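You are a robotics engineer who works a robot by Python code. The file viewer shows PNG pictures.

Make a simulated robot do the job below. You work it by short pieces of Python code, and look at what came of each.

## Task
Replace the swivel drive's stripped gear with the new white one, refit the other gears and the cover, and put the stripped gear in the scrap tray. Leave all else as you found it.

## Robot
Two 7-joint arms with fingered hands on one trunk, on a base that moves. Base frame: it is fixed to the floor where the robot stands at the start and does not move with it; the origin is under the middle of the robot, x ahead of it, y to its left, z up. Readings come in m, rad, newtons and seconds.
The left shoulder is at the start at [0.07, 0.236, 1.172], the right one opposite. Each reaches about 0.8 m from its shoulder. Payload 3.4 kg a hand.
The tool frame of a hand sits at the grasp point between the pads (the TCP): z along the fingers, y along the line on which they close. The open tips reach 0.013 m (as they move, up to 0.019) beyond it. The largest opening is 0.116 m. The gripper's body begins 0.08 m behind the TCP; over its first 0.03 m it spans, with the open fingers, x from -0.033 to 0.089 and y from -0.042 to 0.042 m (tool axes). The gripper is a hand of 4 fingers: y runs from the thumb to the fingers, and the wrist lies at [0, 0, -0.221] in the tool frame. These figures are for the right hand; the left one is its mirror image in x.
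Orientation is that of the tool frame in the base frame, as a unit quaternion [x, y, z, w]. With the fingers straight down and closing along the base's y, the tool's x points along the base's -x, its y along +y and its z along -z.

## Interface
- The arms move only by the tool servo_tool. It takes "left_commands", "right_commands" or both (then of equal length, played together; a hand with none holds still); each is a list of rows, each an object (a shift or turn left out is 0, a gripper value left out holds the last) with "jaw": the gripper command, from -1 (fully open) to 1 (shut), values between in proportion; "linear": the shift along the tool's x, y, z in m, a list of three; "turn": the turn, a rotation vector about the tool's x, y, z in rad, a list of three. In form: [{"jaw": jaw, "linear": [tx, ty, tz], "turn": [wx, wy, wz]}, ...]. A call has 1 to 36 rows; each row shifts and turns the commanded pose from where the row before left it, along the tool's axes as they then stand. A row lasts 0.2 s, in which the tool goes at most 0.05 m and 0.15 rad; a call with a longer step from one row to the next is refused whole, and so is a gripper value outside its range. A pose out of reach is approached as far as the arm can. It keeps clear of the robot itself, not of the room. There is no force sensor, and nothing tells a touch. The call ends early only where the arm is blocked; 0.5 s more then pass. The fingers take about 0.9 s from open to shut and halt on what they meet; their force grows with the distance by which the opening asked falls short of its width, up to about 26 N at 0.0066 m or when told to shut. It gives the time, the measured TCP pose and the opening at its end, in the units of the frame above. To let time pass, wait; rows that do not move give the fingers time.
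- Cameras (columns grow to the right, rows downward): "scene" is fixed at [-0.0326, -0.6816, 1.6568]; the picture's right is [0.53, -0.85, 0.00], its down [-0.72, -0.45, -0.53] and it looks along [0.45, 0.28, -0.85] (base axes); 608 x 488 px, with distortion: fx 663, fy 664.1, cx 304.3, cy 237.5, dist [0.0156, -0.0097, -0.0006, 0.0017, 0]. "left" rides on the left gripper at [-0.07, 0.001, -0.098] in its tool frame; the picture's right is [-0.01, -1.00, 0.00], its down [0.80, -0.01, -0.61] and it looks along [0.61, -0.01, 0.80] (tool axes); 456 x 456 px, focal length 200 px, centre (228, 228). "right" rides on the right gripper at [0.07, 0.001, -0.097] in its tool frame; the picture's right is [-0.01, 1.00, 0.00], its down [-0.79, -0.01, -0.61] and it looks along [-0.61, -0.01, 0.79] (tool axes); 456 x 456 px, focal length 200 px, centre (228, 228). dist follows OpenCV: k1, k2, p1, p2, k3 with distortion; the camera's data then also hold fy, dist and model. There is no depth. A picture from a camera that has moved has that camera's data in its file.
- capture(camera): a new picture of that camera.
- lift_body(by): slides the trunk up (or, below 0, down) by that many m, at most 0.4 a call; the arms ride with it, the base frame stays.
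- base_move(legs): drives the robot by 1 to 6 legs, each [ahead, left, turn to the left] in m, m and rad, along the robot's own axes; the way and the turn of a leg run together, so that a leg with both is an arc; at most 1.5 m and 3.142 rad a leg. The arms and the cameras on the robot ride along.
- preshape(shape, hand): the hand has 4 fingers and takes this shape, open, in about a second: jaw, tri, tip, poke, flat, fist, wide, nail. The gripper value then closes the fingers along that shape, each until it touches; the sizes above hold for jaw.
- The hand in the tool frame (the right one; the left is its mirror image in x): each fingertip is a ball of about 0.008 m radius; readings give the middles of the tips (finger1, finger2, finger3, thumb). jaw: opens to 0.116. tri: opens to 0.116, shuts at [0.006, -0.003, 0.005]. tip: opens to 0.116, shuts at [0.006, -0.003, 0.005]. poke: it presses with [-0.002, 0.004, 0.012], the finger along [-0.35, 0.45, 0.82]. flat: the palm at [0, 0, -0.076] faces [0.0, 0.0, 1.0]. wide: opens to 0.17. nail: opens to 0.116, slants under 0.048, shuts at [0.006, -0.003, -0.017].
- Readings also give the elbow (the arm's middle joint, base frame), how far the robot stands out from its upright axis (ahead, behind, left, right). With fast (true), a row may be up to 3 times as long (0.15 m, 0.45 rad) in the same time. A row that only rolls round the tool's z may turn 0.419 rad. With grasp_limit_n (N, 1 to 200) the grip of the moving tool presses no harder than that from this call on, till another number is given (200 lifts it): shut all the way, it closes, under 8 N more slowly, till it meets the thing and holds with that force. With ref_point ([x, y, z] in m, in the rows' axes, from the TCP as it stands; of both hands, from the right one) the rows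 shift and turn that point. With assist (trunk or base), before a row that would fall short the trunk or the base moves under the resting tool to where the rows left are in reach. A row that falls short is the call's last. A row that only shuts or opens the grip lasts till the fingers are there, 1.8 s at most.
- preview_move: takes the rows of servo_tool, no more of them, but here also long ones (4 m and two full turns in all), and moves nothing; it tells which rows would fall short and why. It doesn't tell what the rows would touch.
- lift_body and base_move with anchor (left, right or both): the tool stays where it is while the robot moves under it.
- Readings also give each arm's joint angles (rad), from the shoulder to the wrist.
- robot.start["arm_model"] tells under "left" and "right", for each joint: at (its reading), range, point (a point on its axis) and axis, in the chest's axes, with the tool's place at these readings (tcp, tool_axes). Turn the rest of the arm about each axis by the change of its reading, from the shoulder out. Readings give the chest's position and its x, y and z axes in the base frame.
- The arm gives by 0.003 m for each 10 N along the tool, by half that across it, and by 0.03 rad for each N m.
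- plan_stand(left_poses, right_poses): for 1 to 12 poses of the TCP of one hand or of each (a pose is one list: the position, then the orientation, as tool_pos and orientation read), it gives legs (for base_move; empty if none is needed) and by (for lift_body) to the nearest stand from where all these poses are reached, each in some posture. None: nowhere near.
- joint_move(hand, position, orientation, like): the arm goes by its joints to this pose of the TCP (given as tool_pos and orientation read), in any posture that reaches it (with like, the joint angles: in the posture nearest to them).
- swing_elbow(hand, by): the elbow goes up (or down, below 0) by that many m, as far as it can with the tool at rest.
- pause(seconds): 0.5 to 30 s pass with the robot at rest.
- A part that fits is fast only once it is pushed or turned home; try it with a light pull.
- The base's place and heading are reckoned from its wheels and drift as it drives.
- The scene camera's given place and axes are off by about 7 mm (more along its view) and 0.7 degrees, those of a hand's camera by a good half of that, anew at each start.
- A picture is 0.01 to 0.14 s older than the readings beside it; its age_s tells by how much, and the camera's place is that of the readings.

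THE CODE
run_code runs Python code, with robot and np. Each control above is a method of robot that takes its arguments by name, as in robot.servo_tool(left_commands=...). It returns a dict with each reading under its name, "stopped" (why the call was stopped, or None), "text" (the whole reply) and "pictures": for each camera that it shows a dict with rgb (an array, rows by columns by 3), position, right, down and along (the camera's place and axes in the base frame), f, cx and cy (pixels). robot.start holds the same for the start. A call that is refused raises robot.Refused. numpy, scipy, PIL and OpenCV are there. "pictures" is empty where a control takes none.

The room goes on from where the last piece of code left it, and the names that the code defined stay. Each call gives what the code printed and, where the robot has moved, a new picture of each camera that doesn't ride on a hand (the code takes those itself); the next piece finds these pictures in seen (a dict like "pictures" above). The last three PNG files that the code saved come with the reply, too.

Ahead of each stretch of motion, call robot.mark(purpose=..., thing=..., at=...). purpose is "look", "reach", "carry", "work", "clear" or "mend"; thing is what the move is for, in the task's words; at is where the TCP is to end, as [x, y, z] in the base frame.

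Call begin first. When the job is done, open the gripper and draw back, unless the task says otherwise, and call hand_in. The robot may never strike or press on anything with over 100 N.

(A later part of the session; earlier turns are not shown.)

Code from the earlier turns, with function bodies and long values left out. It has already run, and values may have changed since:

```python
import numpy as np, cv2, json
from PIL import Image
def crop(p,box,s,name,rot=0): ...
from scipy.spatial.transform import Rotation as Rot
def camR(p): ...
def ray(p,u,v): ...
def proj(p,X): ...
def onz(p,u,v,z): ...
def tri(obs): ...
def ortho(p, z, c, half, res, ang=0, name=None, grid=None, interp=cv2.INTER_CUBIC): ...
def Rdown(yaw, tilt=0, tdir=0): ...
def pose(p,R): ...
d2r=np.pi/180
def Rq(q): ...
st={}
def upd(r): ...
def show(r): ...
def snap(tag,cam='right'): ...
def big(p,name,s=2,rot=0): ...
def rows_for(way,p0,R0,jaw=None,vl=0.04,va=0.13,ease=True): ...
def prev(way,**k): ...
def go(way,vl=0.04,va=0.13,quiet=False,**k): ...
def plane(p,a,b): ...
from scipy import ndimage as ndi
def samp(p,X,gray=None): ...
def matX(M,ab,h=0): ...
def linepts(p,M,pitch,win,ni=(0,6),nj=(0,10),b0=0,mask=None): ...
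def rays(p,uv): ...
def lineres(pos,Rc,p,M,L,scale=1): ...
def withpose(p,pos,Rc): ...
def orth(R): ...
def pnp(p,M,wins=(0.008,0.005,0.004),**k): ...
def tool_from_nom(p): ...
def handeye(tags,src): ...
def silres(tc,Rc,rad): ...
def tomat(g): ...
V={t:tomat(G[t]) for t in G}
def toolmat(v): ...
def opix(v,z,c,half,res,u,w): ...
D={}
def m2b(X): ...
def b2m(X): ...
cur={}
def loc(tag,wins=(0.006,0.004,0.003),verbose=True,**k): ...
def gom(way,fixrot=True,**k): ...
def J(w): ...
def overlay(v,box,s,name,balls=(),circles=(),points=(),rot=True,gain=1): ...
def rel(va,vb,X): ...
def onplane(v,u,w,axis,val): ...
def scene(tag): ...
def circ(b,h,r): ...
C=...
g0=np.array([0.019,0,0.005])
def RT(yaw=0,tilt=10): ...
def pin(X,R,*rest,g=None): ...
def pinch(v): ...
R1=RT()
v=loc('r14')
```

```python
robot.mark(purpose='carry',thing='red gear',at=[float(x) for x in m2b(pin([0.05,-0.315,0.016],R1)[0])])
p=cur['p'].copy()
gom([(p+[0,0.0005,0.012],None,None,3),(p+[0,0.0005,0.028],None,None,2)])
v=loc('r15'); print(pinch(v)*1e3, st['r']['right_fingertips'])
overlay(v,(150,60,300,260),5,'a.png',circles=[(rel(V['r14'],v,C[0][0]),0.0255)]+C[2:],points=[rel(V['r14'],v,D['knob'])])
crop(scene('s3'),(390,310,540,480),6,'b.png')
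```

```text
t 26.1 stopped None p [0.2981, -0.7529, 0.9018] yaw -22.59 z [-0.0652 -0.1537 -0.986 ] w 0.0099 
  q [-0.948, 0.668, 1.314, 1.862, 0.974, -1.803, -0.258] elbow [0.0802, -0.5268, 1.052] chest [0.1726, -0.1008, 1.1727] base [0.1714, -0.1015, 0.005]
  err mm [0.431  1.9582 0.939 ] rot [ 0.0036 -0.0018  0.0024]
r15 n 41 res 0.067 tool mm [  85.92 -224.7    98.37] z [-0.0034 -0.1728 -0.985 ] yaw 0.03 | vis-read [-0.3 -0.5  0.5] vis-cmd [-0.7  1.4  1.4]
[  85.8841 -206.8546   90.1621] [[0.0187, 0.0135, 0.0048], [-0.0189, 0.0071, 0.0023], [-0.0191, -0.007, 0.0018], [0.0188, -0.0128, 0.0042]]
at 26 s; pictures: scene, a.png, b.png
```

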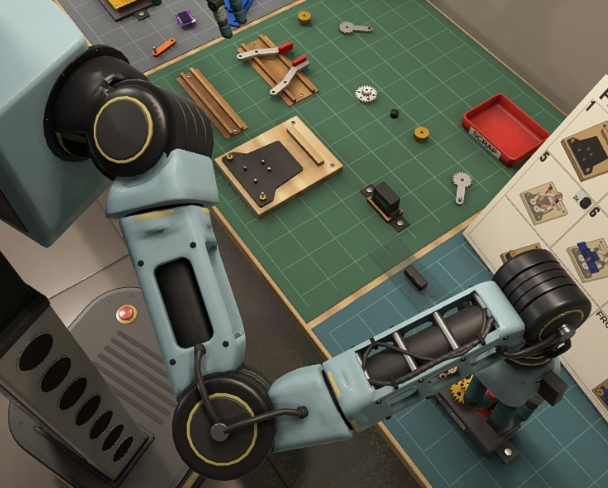

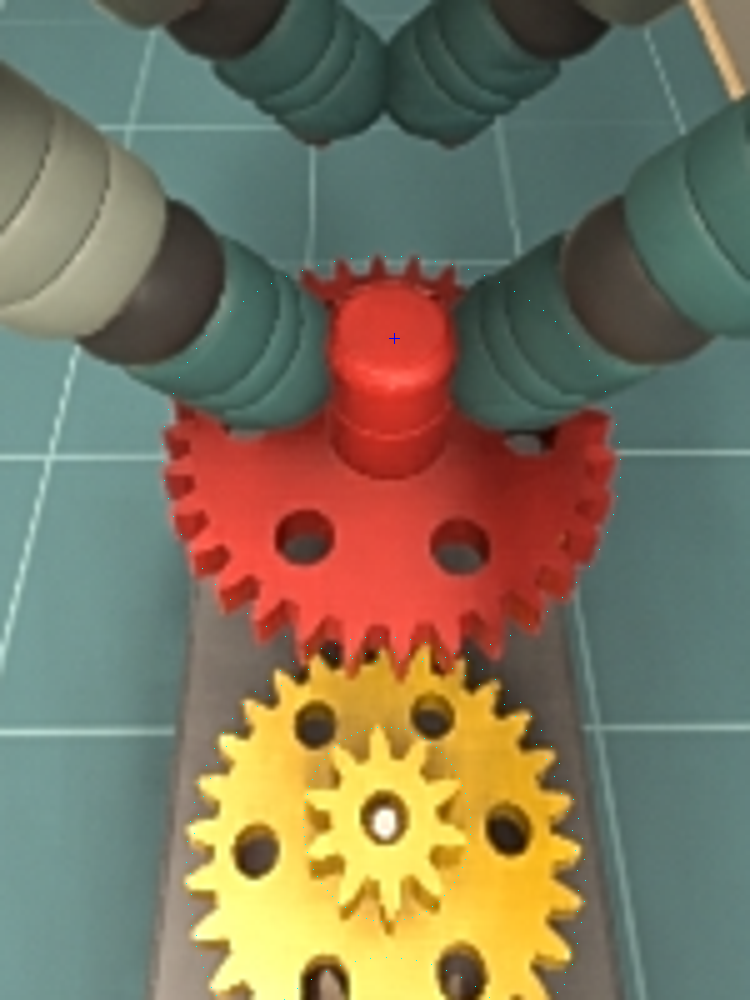

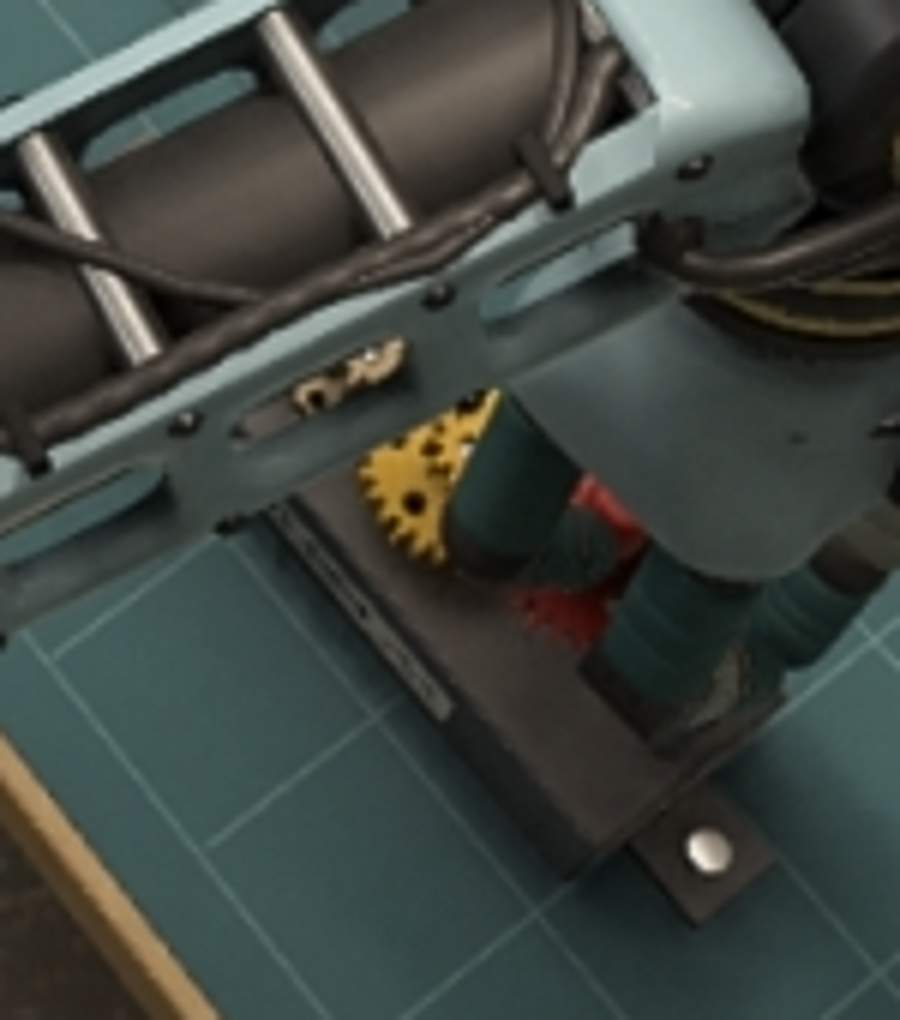

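```python
gom([pin([0.075,-0.22,0.098],R1),pin([0.05,-0.275,0.09],R1)])
v=loc('r16'); print(pinch(v)*1e3)
big(v,'a.png',2,180)
crop(v,(220,30,340,170),8,'b.png',180)
```

```text
t 27.2 stopped None p [0.2415, -0.8032, 0.8998] yaw -22.43 z [-0.0633 -0.1527 -0.9862] w 0.0099 
  q [-0.934, 0.658, 1.419, 1.649, 0.93, -1.766, -0.511] elbow [0.0817, -0.5252, 1.0508] chest [0.1721, -0.1021, 1.1731] base [0.1713, -0.1015, 0.005]
  err mm [ 3.1792  0.7605 -0.9146] rot [ 0.0069 -0.0003  0.0058]
r16 n 40 res 0.047 tool mm [  52.24 -292.22   96.9 ] z [-0.0035 -0.1669 -0.986 ] yaw 0.09 | vis-read [-1.1  0.1  1. ] vis-cmd [1.5 2.1 0.1]
[  52.1802 -274.3224   88.8021]
at 27 s; pictures: scene, a.png, b.png
```

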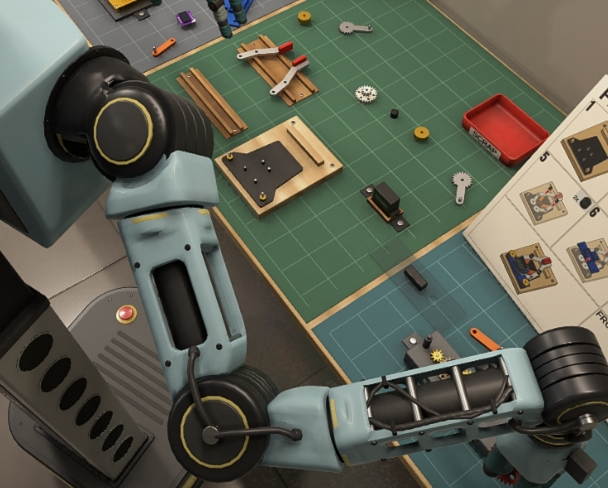

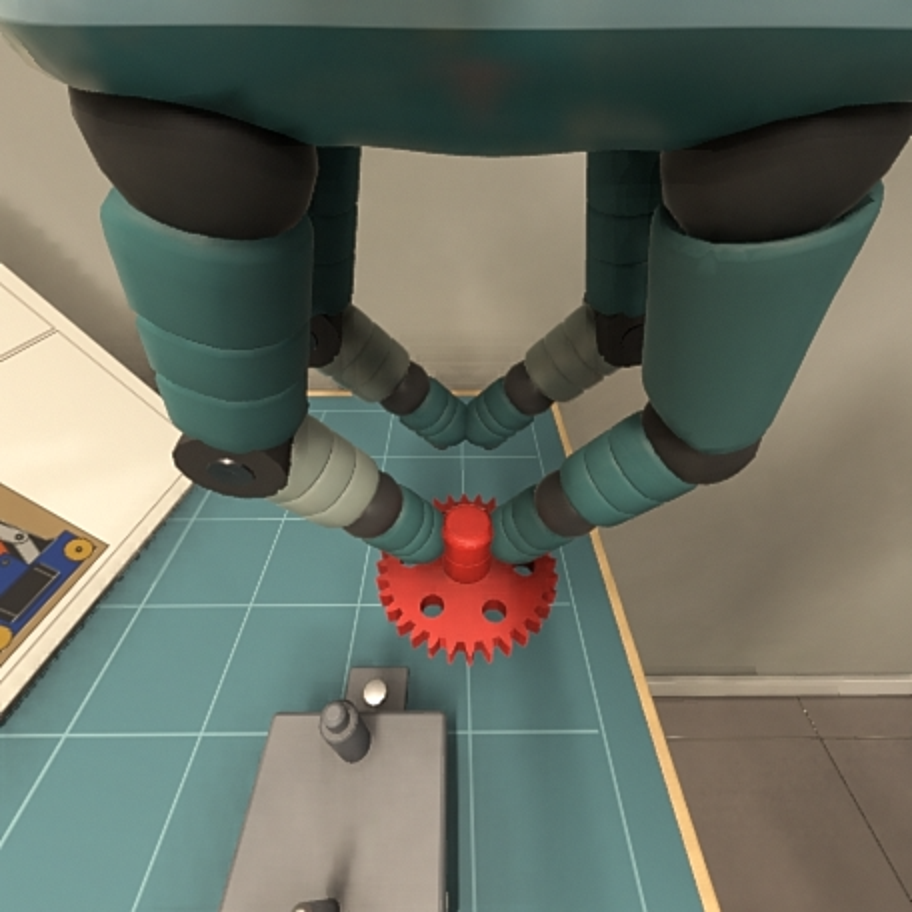

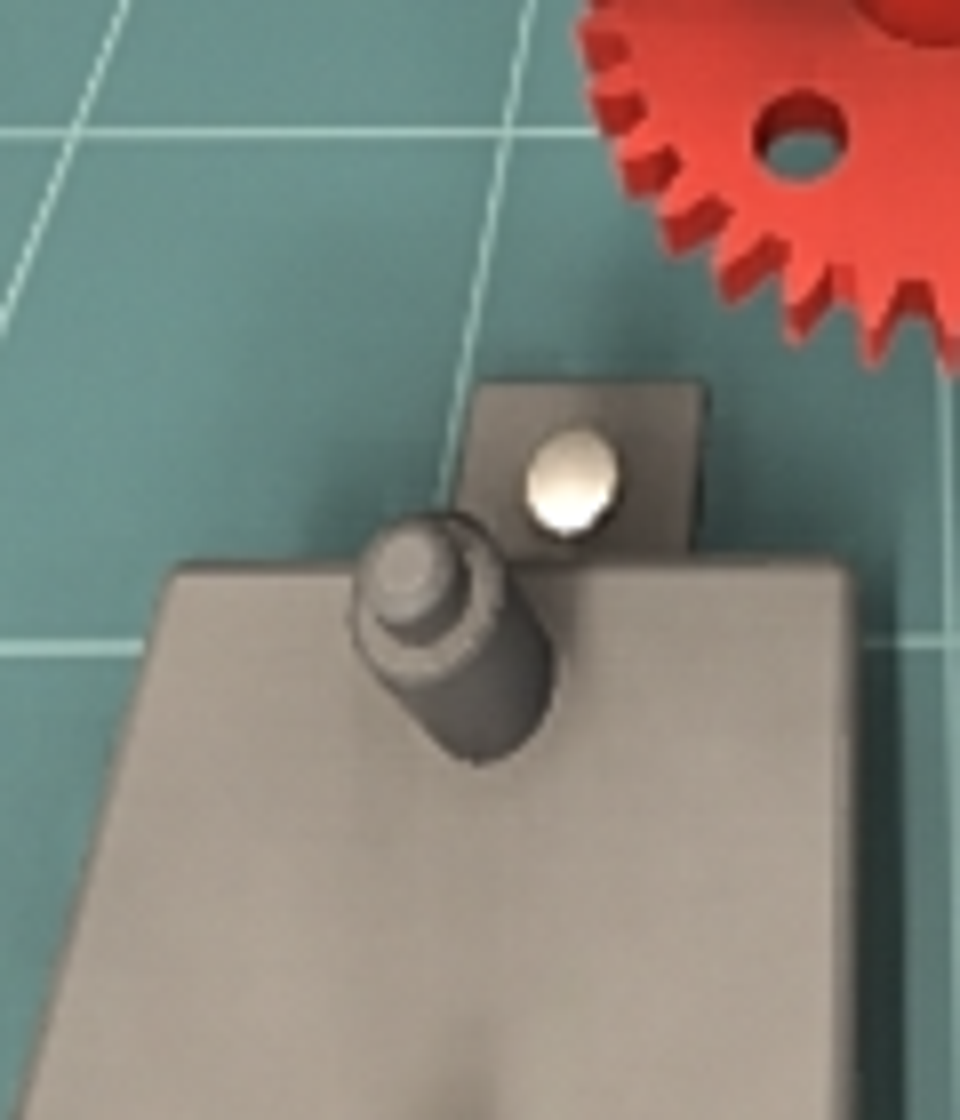

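```python
gom([pin([0.05,-0.312,0.06],R1),pin([0.05,-0.315,0.023],R1,None,2)])
v=loc('r17'); print(pinch(v)*1e3)
big(v,'a.png',2,180)
```

```text
t 28.6 stopped None p [0.2241, -0.8405, 0.8396] yaw -22.91 z [-0.064  -0.1667 -0.9839] w 0.0121 
  q [-0.869, 0.703, 1.297, 1.374, 0.878, -1.557, -0.625] elbow [0.0991, -0.5344, 1.0424] chest [0.1717, -0.0994, 1.1719] base [0.1713, -0.1015, 0.005]
  err mm [3.4548 0.1033 4.5649] rot [-0.0001 -0.0001 -0.0011]
r17 n 26 res 0.051 tool mm [  50.17 -334.1    36.64] z [ 0.0045 -0.1806 -0.9836] yaw -0.36 | vis-read [-1.4 -0.6  0.9] vis-cmd [1.7 0.8 5.5]
[  50.3301 -316.3192   28.2942]
at 29 s; pictures: scene, a.png
```

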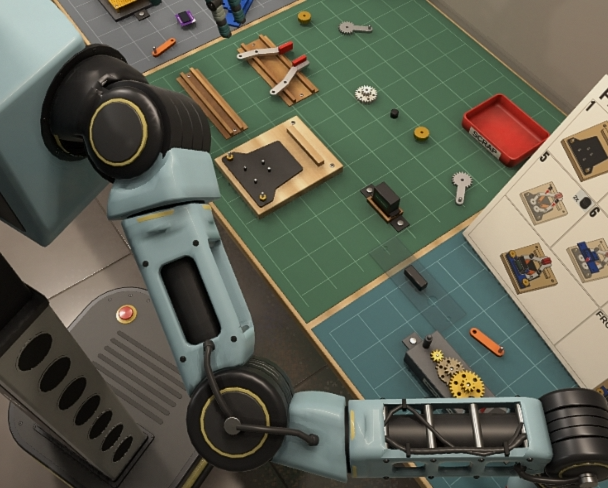

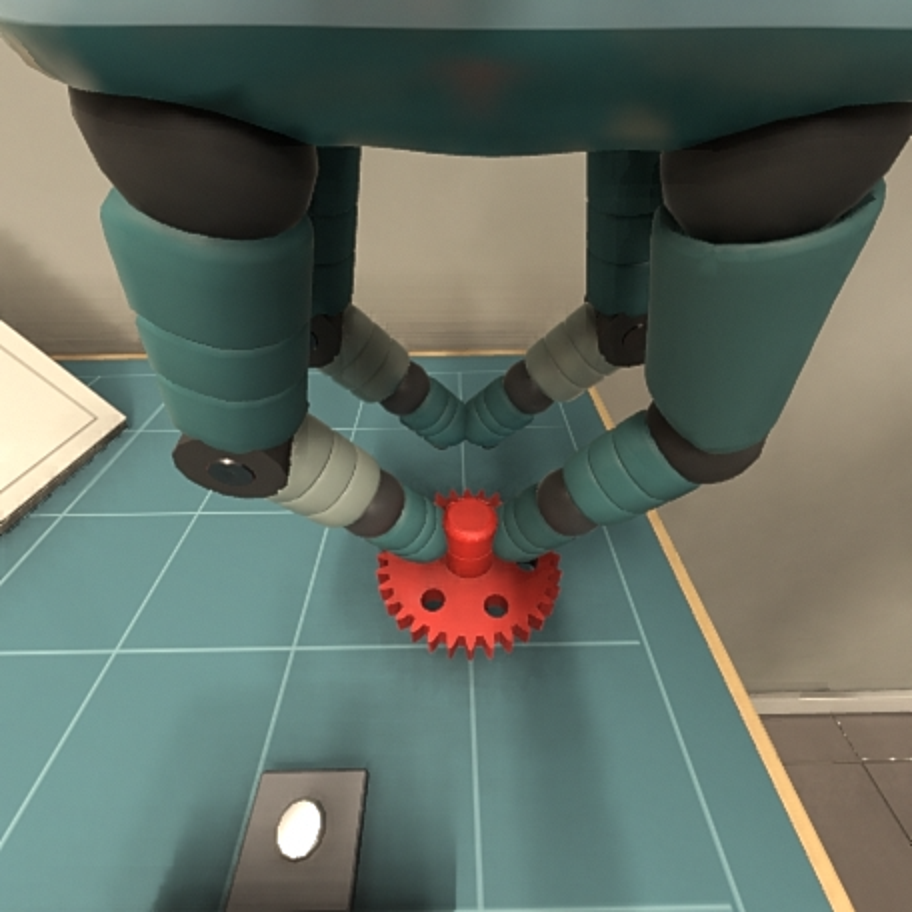

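```python
def tooth_outline(N,m=1.5,phase=0,tipw=0.28,n=3):
    # top outline of a spur gear (mm): points and outward normals
    rp=m*N/2; ra=rp+m; rf=rp-1.25*m
    prof=[(rf,0.78*m*1.15),(rp,0.70*m),(ra,tipw*m)]
    pts=[]
    for k in range(N):
        a0=phase+2*np.pi*k/N
        seq=[(r,-w) for r,w in prof]+[(r,w) for r,w in prof[::-1]]
        pts+=[(r*np.cos(a0+w/r),r*np.sin(a0+w/r)) for r,w in seq]
    return np.array(pts)*1e-3
def gearframe(v,c,R,h,half=0.03,res=0.0001):
    # picture rectified on the plane z=h of the frame (c,R); up = +x of frame, left = +y
    q=withpose(v,R.T@(v['position']-c),R.T@camR(v)); return ortho(q,h,(0,0),half,res,0,None,0.01)
I=np.eye(3)
ims=[gearframe(V['r12'],np.array([0.0864,-0.2065,0.051]),I,0),gearframe(V['r14'],np.array([0.0864,-0.2065,0.051]),I,0)]
for t in ['r16','r17']:
    ims.append(gearframe(V[t],rel(V['r14'],V[t],[0.0864,-0.2065,0.051]),V[t]['mR']@V['r14']['mR'].T,0))
def sheet(ims,name,cols=2):
    w,h=ims[0].size; W=Image.new('RGB',(w*cols,h*((len(ims)+cols-1)//cols)))
    for i,im in enumerate(ims): W.paste(im,(w*(i%cols),h*(i//cols)))
    W.save(name)
sheet(ims,'a.png')
crop(V['r16'],(270,0,330,30),14,'b.png',180)
```

```text
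at 29 s; pictures: a.png, b.png
```

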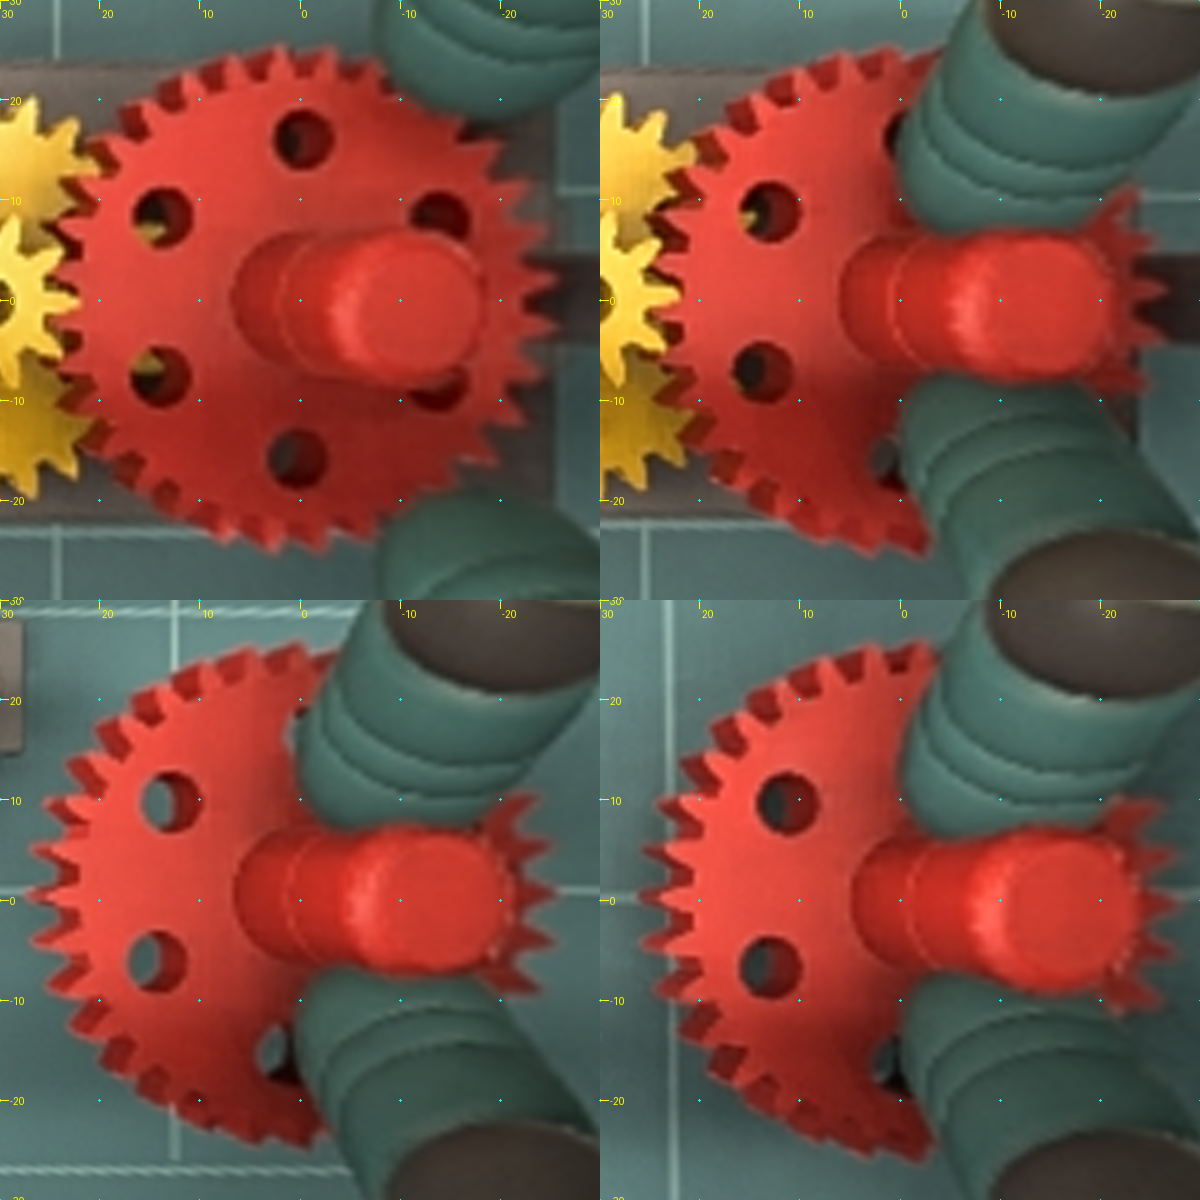

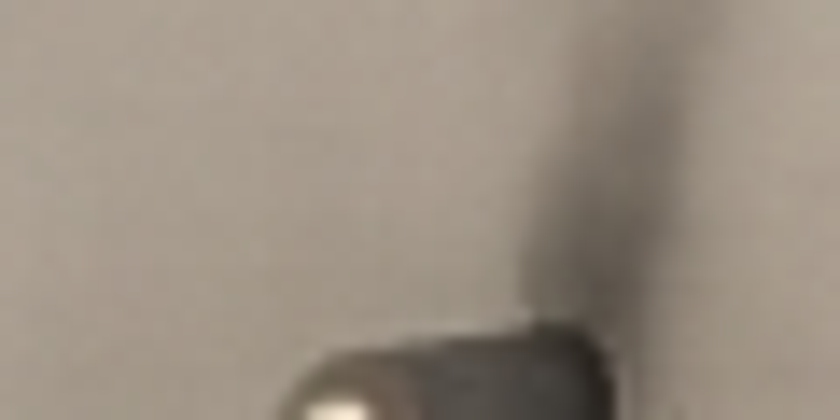

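```python
def circle2(r,c=(0,0),n=28):
    th=np.arange(n)*2*np.pi/n; return np.c_[c[0]+r*np.cos(th),c[1]+r*np.sin(th)]
def teeth(N,phase,m=1.5,wr=1.45,wp=1.0,wt=0.3,da=0.0):
    rp=m*N/2; prof=[(rp-1.25*m,wr),(rp,wp),(rp+m+da,wt)]
    seq=[(r,-w) for r,w in prof]+[(r,w) for r,w in prof[::-1]]
    return np.array([(r*np.cos(phase+2*np.pi*k/N+w/r),r*np.sin(phase+2*np.pi*k/N+w/r)) for k in range(N) for r,w in seq])*1e-3
def model(kind,**k):
    # frame: origin at the centre of the wheel's top face; x = depth, y = left as first seen
    N,rh,rr={'red':(32,0.016,0.003),'yellow':(28,0.0143,0.0026),'white':(24,0.013,0.0023)}[kind]
    rh=k.pop('rh',rh); rr=k.pop('rr',rr); hp=k.pop('hp',0.009); th=k.pop('th',0.005)
    holes=[circle2(rr,(rh*np.cos(a),rh*np.sin(a)),20) for a in np.arange(6)*np.pi/3]
    parts=[(teeth(N,np.pi/N,**k),holes,-th,0.0)]
    if kind=='red': parts.append((circle2(0.0065),[],0,0.0165))
    else: parts.append((teeth(10,np.pi/10,wr=1.2,wp=k.get('wp',1.0),wt=k.get('wt',0.3),da=k.get('da',0)),[circle2(0.0026,n=20)],0,hp))
    return parts
SS=6
def render(v,parts,c,R,box):
    W,H=(box[2]-box[0])*SS,(box[3]-box[1])*SS
    lab=np.zeros((H,W,3),np.uint8)
    cam=R.T@(v['position']-c)
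    def px(xy,z): return np.round(((proj(v,c+np.c_[xy,np.full(len(xy),z)]@R.T)-box[:2])*SS-0.5)*16).astype(np.int32)
    def walls(img,o,z0,z1,sgn,k):
        a=px(o,z0);b=px(o,z1);o2=np.roll(o,-1,0);e=o2-o;n=sgn*np.c_[e[:,1],-e[:,0]]/np.linalg.norm(e,axis=1)[:,None]
        mid=(o+o2)/2; vis=((cam[:2]-mid)*n).sum(1)>0; nw=n@R[:2,:2].T
        for i in np.argsort(-np.linalg.norm(mid-cam[:2],axis=1)):
            if vis[i]:
                j=(i+1)%len(o); cv2.fillConvexPoly(img,np.array([a[i],a[j],b[j],b[i]]),(2*k+2,int(128+120*nw[i,0]),int(128+120*nw[i,1])),8,4)
    for k,(o,holes,z0,z1) in enumerate(parts):
        walls(lab,o,z0,z1,1,k)
        under=lab.copy(); cv2.fillPoly(lab,[px(o,z1)],(2*k+1,128,128),8,4)
        if holes:
            hm=np.zeros((H,W),np.uint8); t=np.zeros_like(lab)
            for h in holes: cv2.fillPoly(hm,[px(h,z1)],1,8,4); walls(t,h,z0 if k==0 else z0-0.02,z1,-1,2)
            lab[hm>0]=t[hm>0]
    L=lab[...,0]; side=(L>0)&(L%2==0); nx=(lab[...,1].astype('f4')-128)/120*side; ny=(lab[...,2].astype('f4')-128)/120*side
    maps=[L==0,L==1,L==3,L==2,L==4,L==6,nx,ny]
    return np.stack([cv2.GaussianBlur(cv2.resize(m.astype('f4'),(W//SS,H//SS),interpolation=cv2.INTER_AREA),(0,0),0.55) for m in maps],-1)
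def fingermask(v,box,grow=1):
    im=v['rgb'][box[1]:box[3],box[0]:box[2]]; m=np.zeros(im.shape[:2],np.uint8)
    for t in v['tips']:
        s=np.sign(t[1]); w=abs(t[1]); 
        for f in np.linspace(0,1,14):
            X=t+f*(np.array([t[0],s*(0.050+0.15*w),-0.030])-t); Xm=v['mp']+v['mR']@X
            uv=proj(v,Xm)[0]-box[:2]; dist=np.linalg.norm(Xm-v['position']); z=(Xm-v['position'])@v['along']
            cv2.circle(m,(int(uv[0]*16-8),int(uv[1]*16-8)),int(((0.0078+0.005*f)*200/z*dist/z+grow)*16),1,-1,8,4)
    return m>0
def fitgear(v,kind,c,R,free=(0,1,2,3,4,5),name=None,extra=None,iters=8,parts=None,fm=True,verbose=True):
    parts=parts or model(kind); c=np.array(c,float); R=R.copy()
    rad=np.linalg.norm(parts[0][0],axis=1).max()
    pts=np.vstack([proj(v,c+np.c_[circle2(rad+0.004),np.full(28,z)]@R.T) for z in (-0.006,0.002)]+[proj(v,c+np.c_[circle2(0.011),np.full(28,parts[1][3])]@R.T)])
    box=np.r_[np.maximum(np.floor(pts.min(0))-2,0),np.minimum(np.ceil(pts.max(0))+2,v['rgb'].shape[1::-1])].astype(int)
    im=v['rgb'][box[1]:box[3],box[0]:box[2]].astype('f4'); im=cv2.GaussianBlur(im,(0,0),0.4)
    ok=~fingermask(v,box) if fm and 'tips' in v else np.ones(im.shape[:2],bool)
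    if extra is not None: ok&=~extra(box)
    yy,xx=np.mgrid[:im.shape[0],:im.shape[1]]; xx=xx/xx.max()*2-1; yy=yy/yy.max()*2-1
    def basis(Mp):
        B=[Mp[...,i] for i in range(8)]
        for i in (0,1): B+=[Mp[...,i]*q for q in (xx,yy,xx*xx,yy*yy,xx*yy)]
        return np.stack(B,-1)
    steps=np.array([2e-4,2e-4,3e-4,0.01,0.01,0.008])
    def ap(x): return c+x[:3],Rot.from_rotvec(x[3:]).as_matrix()@R
    w=None
    for it in range(iters):
        Mp=render(v,parts,c,R,box); m=ok&(ndi.minimum_filter(Mp[...,0],5)<0.9)
        B=basis(Mp)[m]; Y=im[m]; w=np.ones(len(Y))
        for _ in range(4):
            K=np.linalg.solve((B*w[:,None]).T@B+1e-3*np.eye(B.shape[1]),(B*w[:,None]).T@Y); E=Y-B@K; e=np.linalg.norm(E,axis=1); s=max(np.median(e)*2.5,8); w=1/(1+(e/s)**2)
        Jm=[]
        for i in free:
            x=np.zeros(6);x[i]=steps[i]
            Jm.append(((basis(render(v,parts,*ap(x),box))[m]-basis(render(v,parts,*ap(-x),box))[m])@K/2).ravel())
        Jm=np.array(Jm).T; ww=np.repeat(w,3)
        d=np.linalg.solve((Jm*ww[:,None]).T@Jm,(Jm*ww[:,None]).T@E.ravel())
        x=np.zeros(6); x[list(free)]=np.clip(d*1.3,-4,4)*steps[list(free)]; c,R=ap(x)
        if np.abs(d).max()<0.03: break
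    cost=np.mean(np.log1p((e/20)**2))
    if verbose: print(v.get('tag',''),kind,'c',(c*1e3).round(2),'axis',R[:,2].round(3),'phase %.1f'%(np.arctan2(R[1,0],R[0,0])/d2r),'it',it,'cost %.3f'%cost)
    if name:
        syn=np.clip(basis(render(v,parts,c,R,box))@K,0,255); syn[~m]=im[~m]*0.4
        out=np.hstack([im,syn]).astype('u1'); s=max(1,1200//out.shape[1]); Image.fromarray(out).resize((out.shape[1]*s,out.shape[0]*s),Image.BICUBIC).rotate(180).save(name)
    return c,R,cost
def Rz(a): return Rot.from_rotvec([0,0,a*d2r]).as_matrix()
import time; t0=time.time()
f12=fitgear(V['r12'],'red',[0.0864,-0.2065,0.051],I,name='a.png')
f14=fitgear(V['r14'],'red',[0.0864,-0.2065,0.051],Rz(-2))
f16=fitgear(V['r16'],'red',rel(V['r14'],V['r16'],[0.0864,-0.2062,0.0508]),Rz(-6),name='b.png')
f17=fitgear(V['r17'],'red',rel(V['r14'],V['r17'],[0.0864,-0.2065,0.053]),Rz(-6),name='c.png')
print(time.time()-t0)
```

```text
r12 red c [  86.44 -206.88   50.48] axis [0.013 0.013 1.   ] phase -1.1 it 7 cost 0.654
r14 red c [  86.41 -206.89   51.43] axis [0.023 0.009 1.   ] phase -3.2 it 7 cost 0.786
r16 red c [  52.44 -273.83   78.08] axis [0.01  0.001 1.   ] phase -5.2 it 7 cost 0.457
r17 red c [  50.2  -315.92   20.49] axis [-0.001  0.004  1.   ] phase -6.7 it 7 cost 0.476
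16.05312204360962
at 29 s; pictures: a.png, b.png, c.png
```

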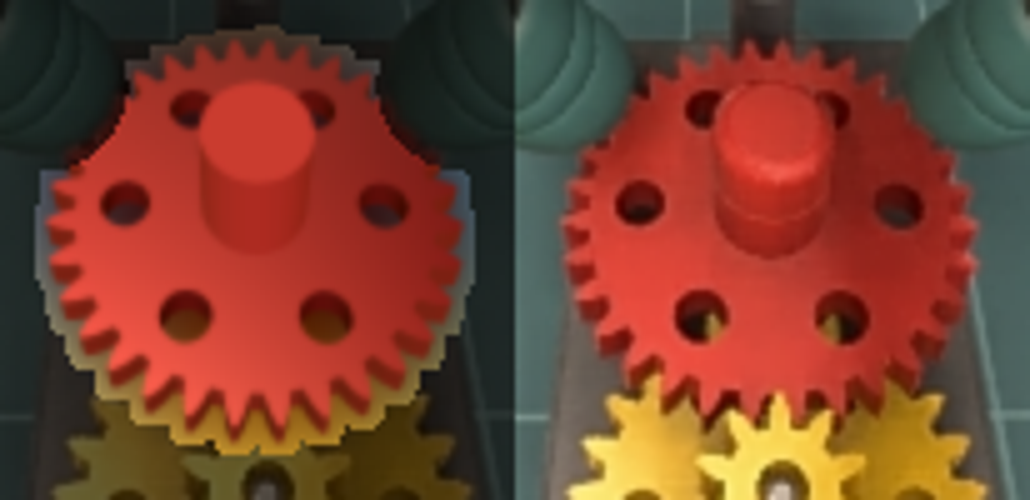

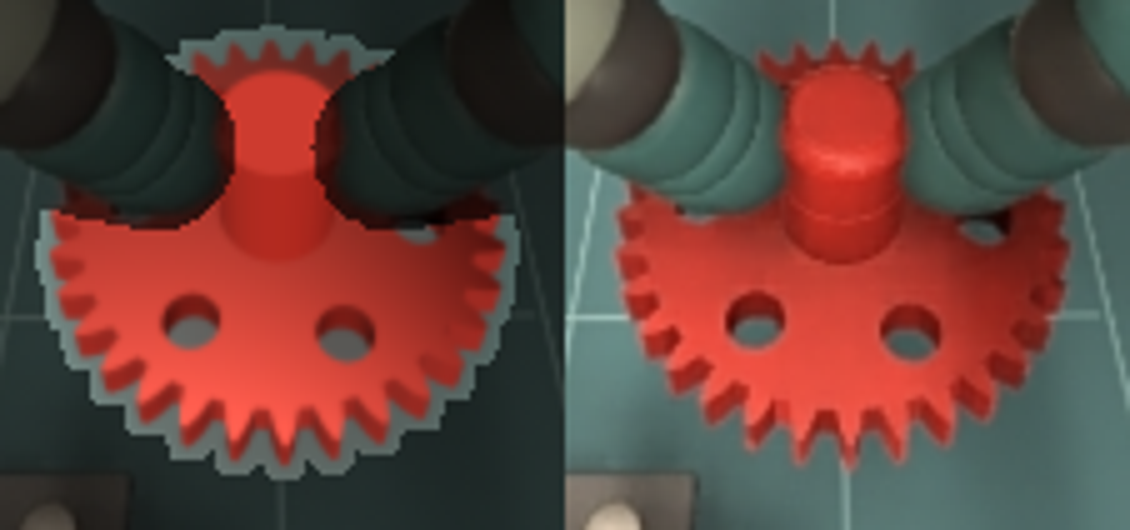

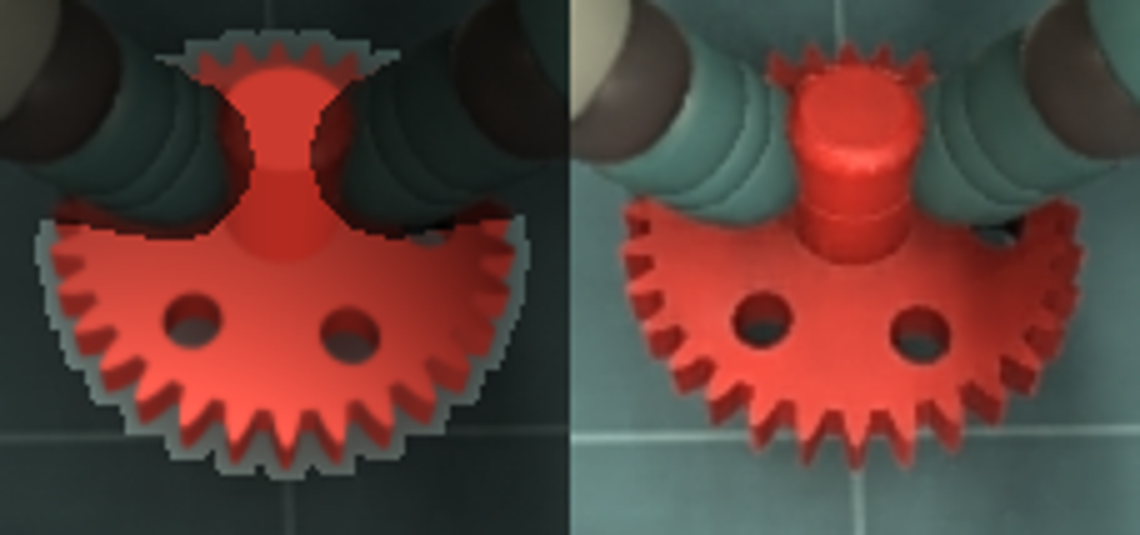

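```python
robot.mark(purpose='clear',thing='red gear',at=[float(x) for x in m2b(pin([0.05,-0.31,0.07],R1)[0])])
p=cur['p'].copy()
gom([(p+[0,0,0.0047],None,None,1),(p+[0,0,0.0047],None,J(0.028),1)])
v=loc('r18'); print(pinch(v)*1e3)
f18=fitgear(v,'red',f17[0],f17[1],name='a.png')
```

```text
t 30.3 stopped None p [0.2238, -0.8414, 0.8381] yaw -22.92 z [-0.0651 -0.1651 -0.9841] w 0.0296 
  q [-0.873, 0.698, 1.3, 1.381, 0.878, -1.56, -0.625] elbow [0.0969, -0.5327, 1.0457] chest [0.1717, -0.101, 1.1719] base [0.1713, -0.1015, 0.005]
  err mm [ 3.1548 -0.7967 -1.6351] rot [ 0.0016  0.001  -0.0012]
r18 n 27 res 0.033 tool mm [  50.25 -335.62   34.96] z [ 0.0028 -0.1774 -0.9841] yaw -0.33 | vis-read [-1.4 -1.2  0.8] vis-cmd [ 1.8 -0.7 -0.9]
[  50.3806 -317.812    26.6661]
r18 red c [  49.66 -316.31   20.75] axis [-0.004  0.011  1.   ] phase -6.5 it 7 cost 0.422
at 30 s; pictures: scene, a.png
```

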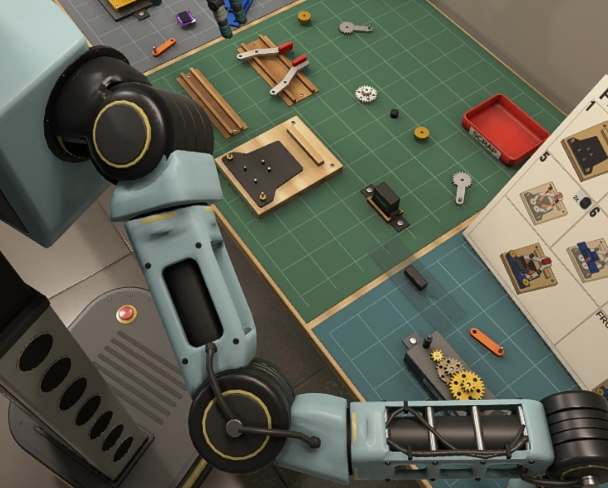

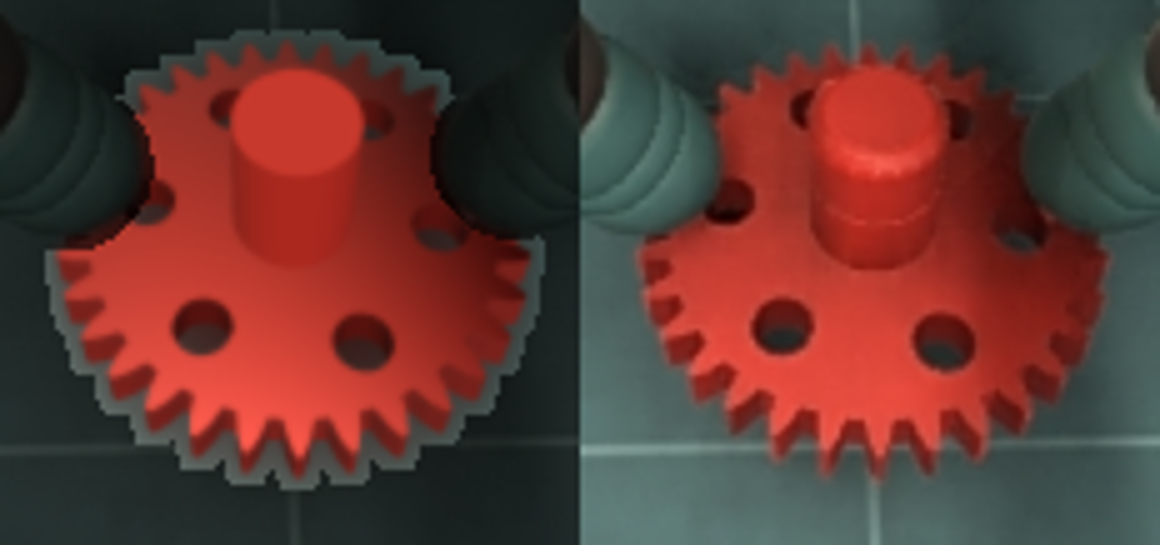

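```python
fy=fitgear(V['r15'],'yellow',[0.0864,-0.1747,0.0443],Rz(6),free=(0,1,2,5),name='b.png')
yph=np.arctan2(fy[1][1,0],fy[1][0,0])/d2r
RY=RT(round(yph,1))
gom([pin([0.0504,-0.3175,0.045],R1,None,2),pin([0.055,-0.29,0.082],R1)])
robot.mark(purpose='reach',thing='yellow gear',at=[float(x) for x in m2b(pin([0.0864,-0.1747,0.052],RY)[0])])
gom([pin([0.08,-0.20,0.085],RY),pin([0.0864,-0.1747,0.070],RY,None,2)])
v=loc('r19'); print(pinch(v)*1e3)
big(v,'a.png',2,180)
fy=fitgear(v,'yellow',fy[0],fy[1],name='c.png')
```

```text
r15 yellow c [  86.63 -174.46   44.61] axis [0. 0. 1.] phase 3.7 it 7 cost 0.871
t 31.7 stopped None p [0.236, -0.8162, 0.8952] yaw -22.27 z [-0.0669 -0.1649 -0.984 ] w 0.0292 
  q [-0.922, 0.675, 1.414, 1.588, 0.909, -1.735, -0.55] elbow [0.0856, -0.5266, 1.052] chest [0.1718, -0.1012, 1.1719] base [0.1713, -0.1015, 0.005]
  err mm [0.2911 0.5828 0.1986] rot [-0.0024  0.0026  0.0044]
t 33.4 stopped None p [0.3118, -0.7204, 0.8906] yaw -18.95 z [-0.0552 -0.1594 -0.9857] w 0.0298 
  q [-0.855, 0.6, 1.241, 1.979, 0.899, -1.847, -0.269] elbow [0.0851, -0.5115, 1.0298] chest [0.1726, -0.0979, 1.172] base [0.1713, -0.1015, 0.005]
  err mm [1.7175 2.4103 7.5986] rot [ 0.0067  0.0002 -0.0024]
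r19 n 46 res 0.064 tool mm [  86.3  -189.69   87.49] z [ 0.01   -0.1717 -0.9851] yaw 3.64 | vis-read [-0.1 -0.8  0.8] vis-cmd [0.5 2.1 8.4]
[  85.1555 -171.8679   79.2929]
r19 yellow c [  87.08 -175.03   42.41] axis [-0.091 -0.023  0.996] phase 5.9 it 7 cost 1.279
at 33 s; pictures: scene, b.png, a.png, c.png
```

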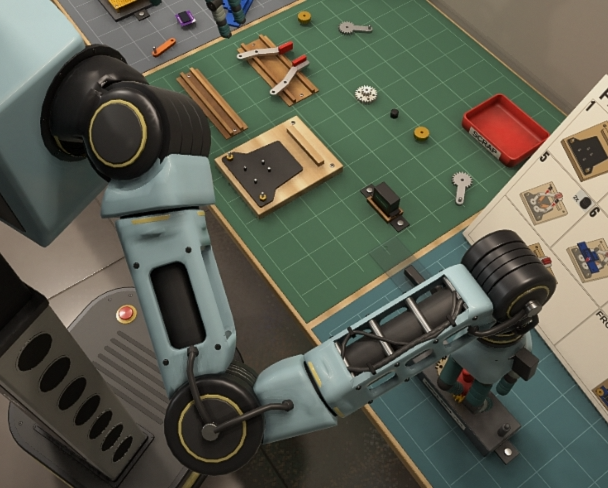

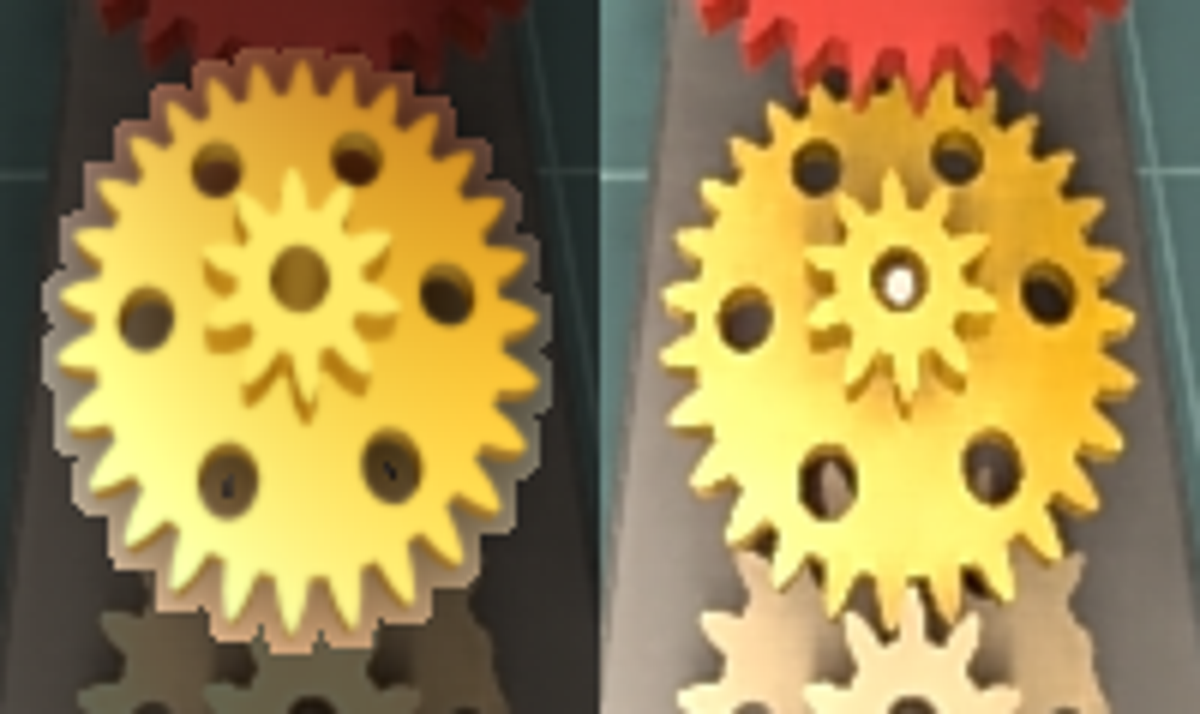

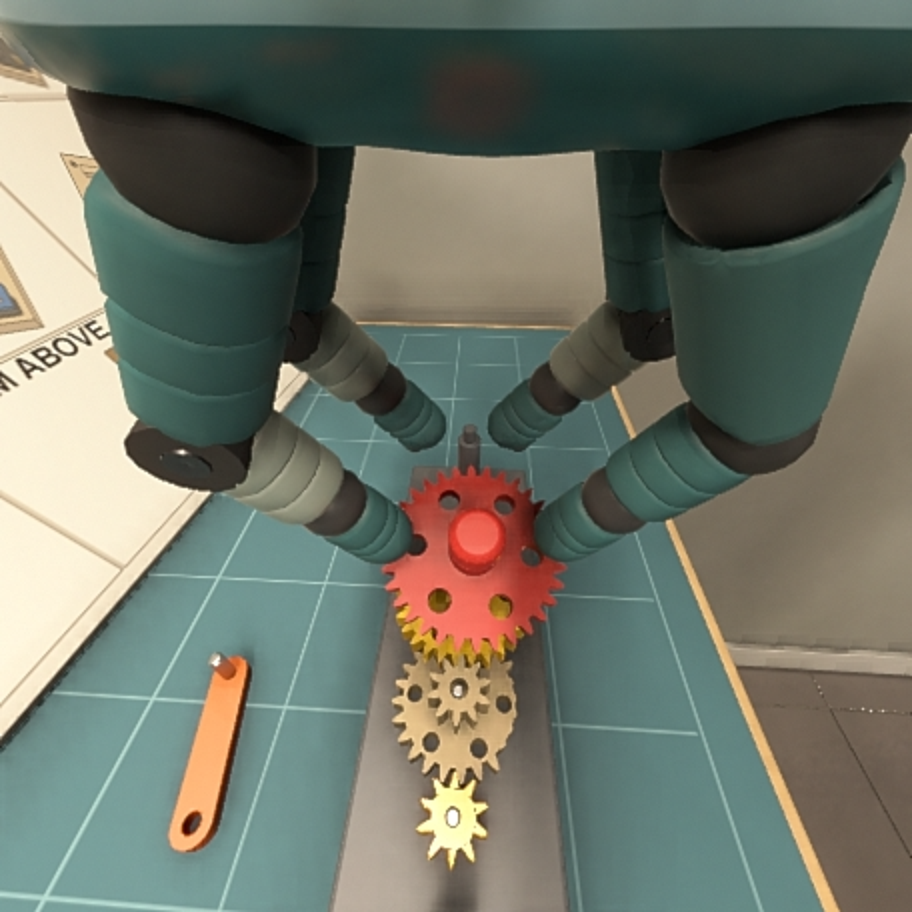

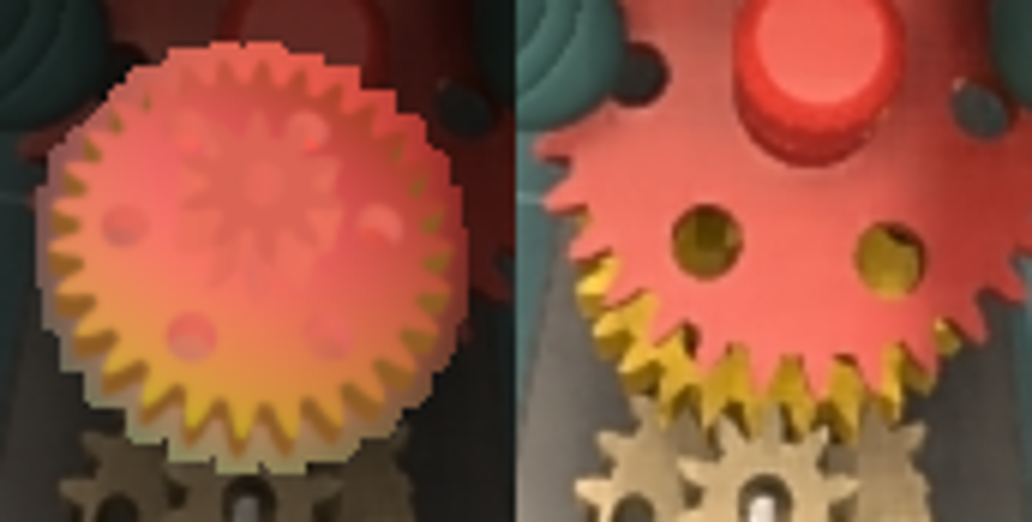

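```python
v=V['r19']; print(v['tips'])
best=None
for tl in (15,25):
    f=fitgear(v,'red',pinch(v)+[0,0,-0.006],Rot.from_rotvec([-tl*d2r,0,0]).as_matrix()@Rz(-3),iters=14)
    if best is None or f[2]<best[2]: best=f
f19=fitgear(v,'red',best[0],best[1],name='b.png')
print('in tool',v['mR'].T@(f19[0]-v['mp'])*1e3, 'hub bottom',(f19[0]-0.0205*f19[1][:,2])*1e3)
crop(v,(150,100,290,260),7,'a.png',180)
crop(scene('s4'),(400,320,540,470),7,'c.png')
print(V['r18']['tips'], V['r18']['mR'].T@(f18[0]-V['r18']['mp'])*1e3)
```

```text
[[ 0.0182  0.0224  0.0037]
 [-0.0193  0.0136  0.0023]
 [-0.0188 -0.0142  0.0019]
 [ 0.0169 -0.0249  0.0038]]
r19 red c [  83.62 -172.     73.62] axis [-0.019  0.378  0.926] phase -1.5 it 13 cost 0.742
r19 red c [  83.61 -172.07   73.51] axis [-0.018  0.379  0.925] phase -1.6 it 13 cost 0.741
r19 red c [  83.61 -172.01   73.61] axis [-0.018  0.377  0.926] phase -1.5 it 7 cost 0.741
in tool [19.9359 -1.544  10.6025] hub bottom [  83.9822 -179.7406   54.6325]
[[ 0.0189  0.023   0.004 ]
 [-0.02    0.0143  0.0019]
 [-0.0193 -0.0138  0.0023]
 [ 0.018  -0.0242  0.0038]] [21.5285 -0.75   10.5573]
at 33 s; pictures: b.png, a.png, c.png
```

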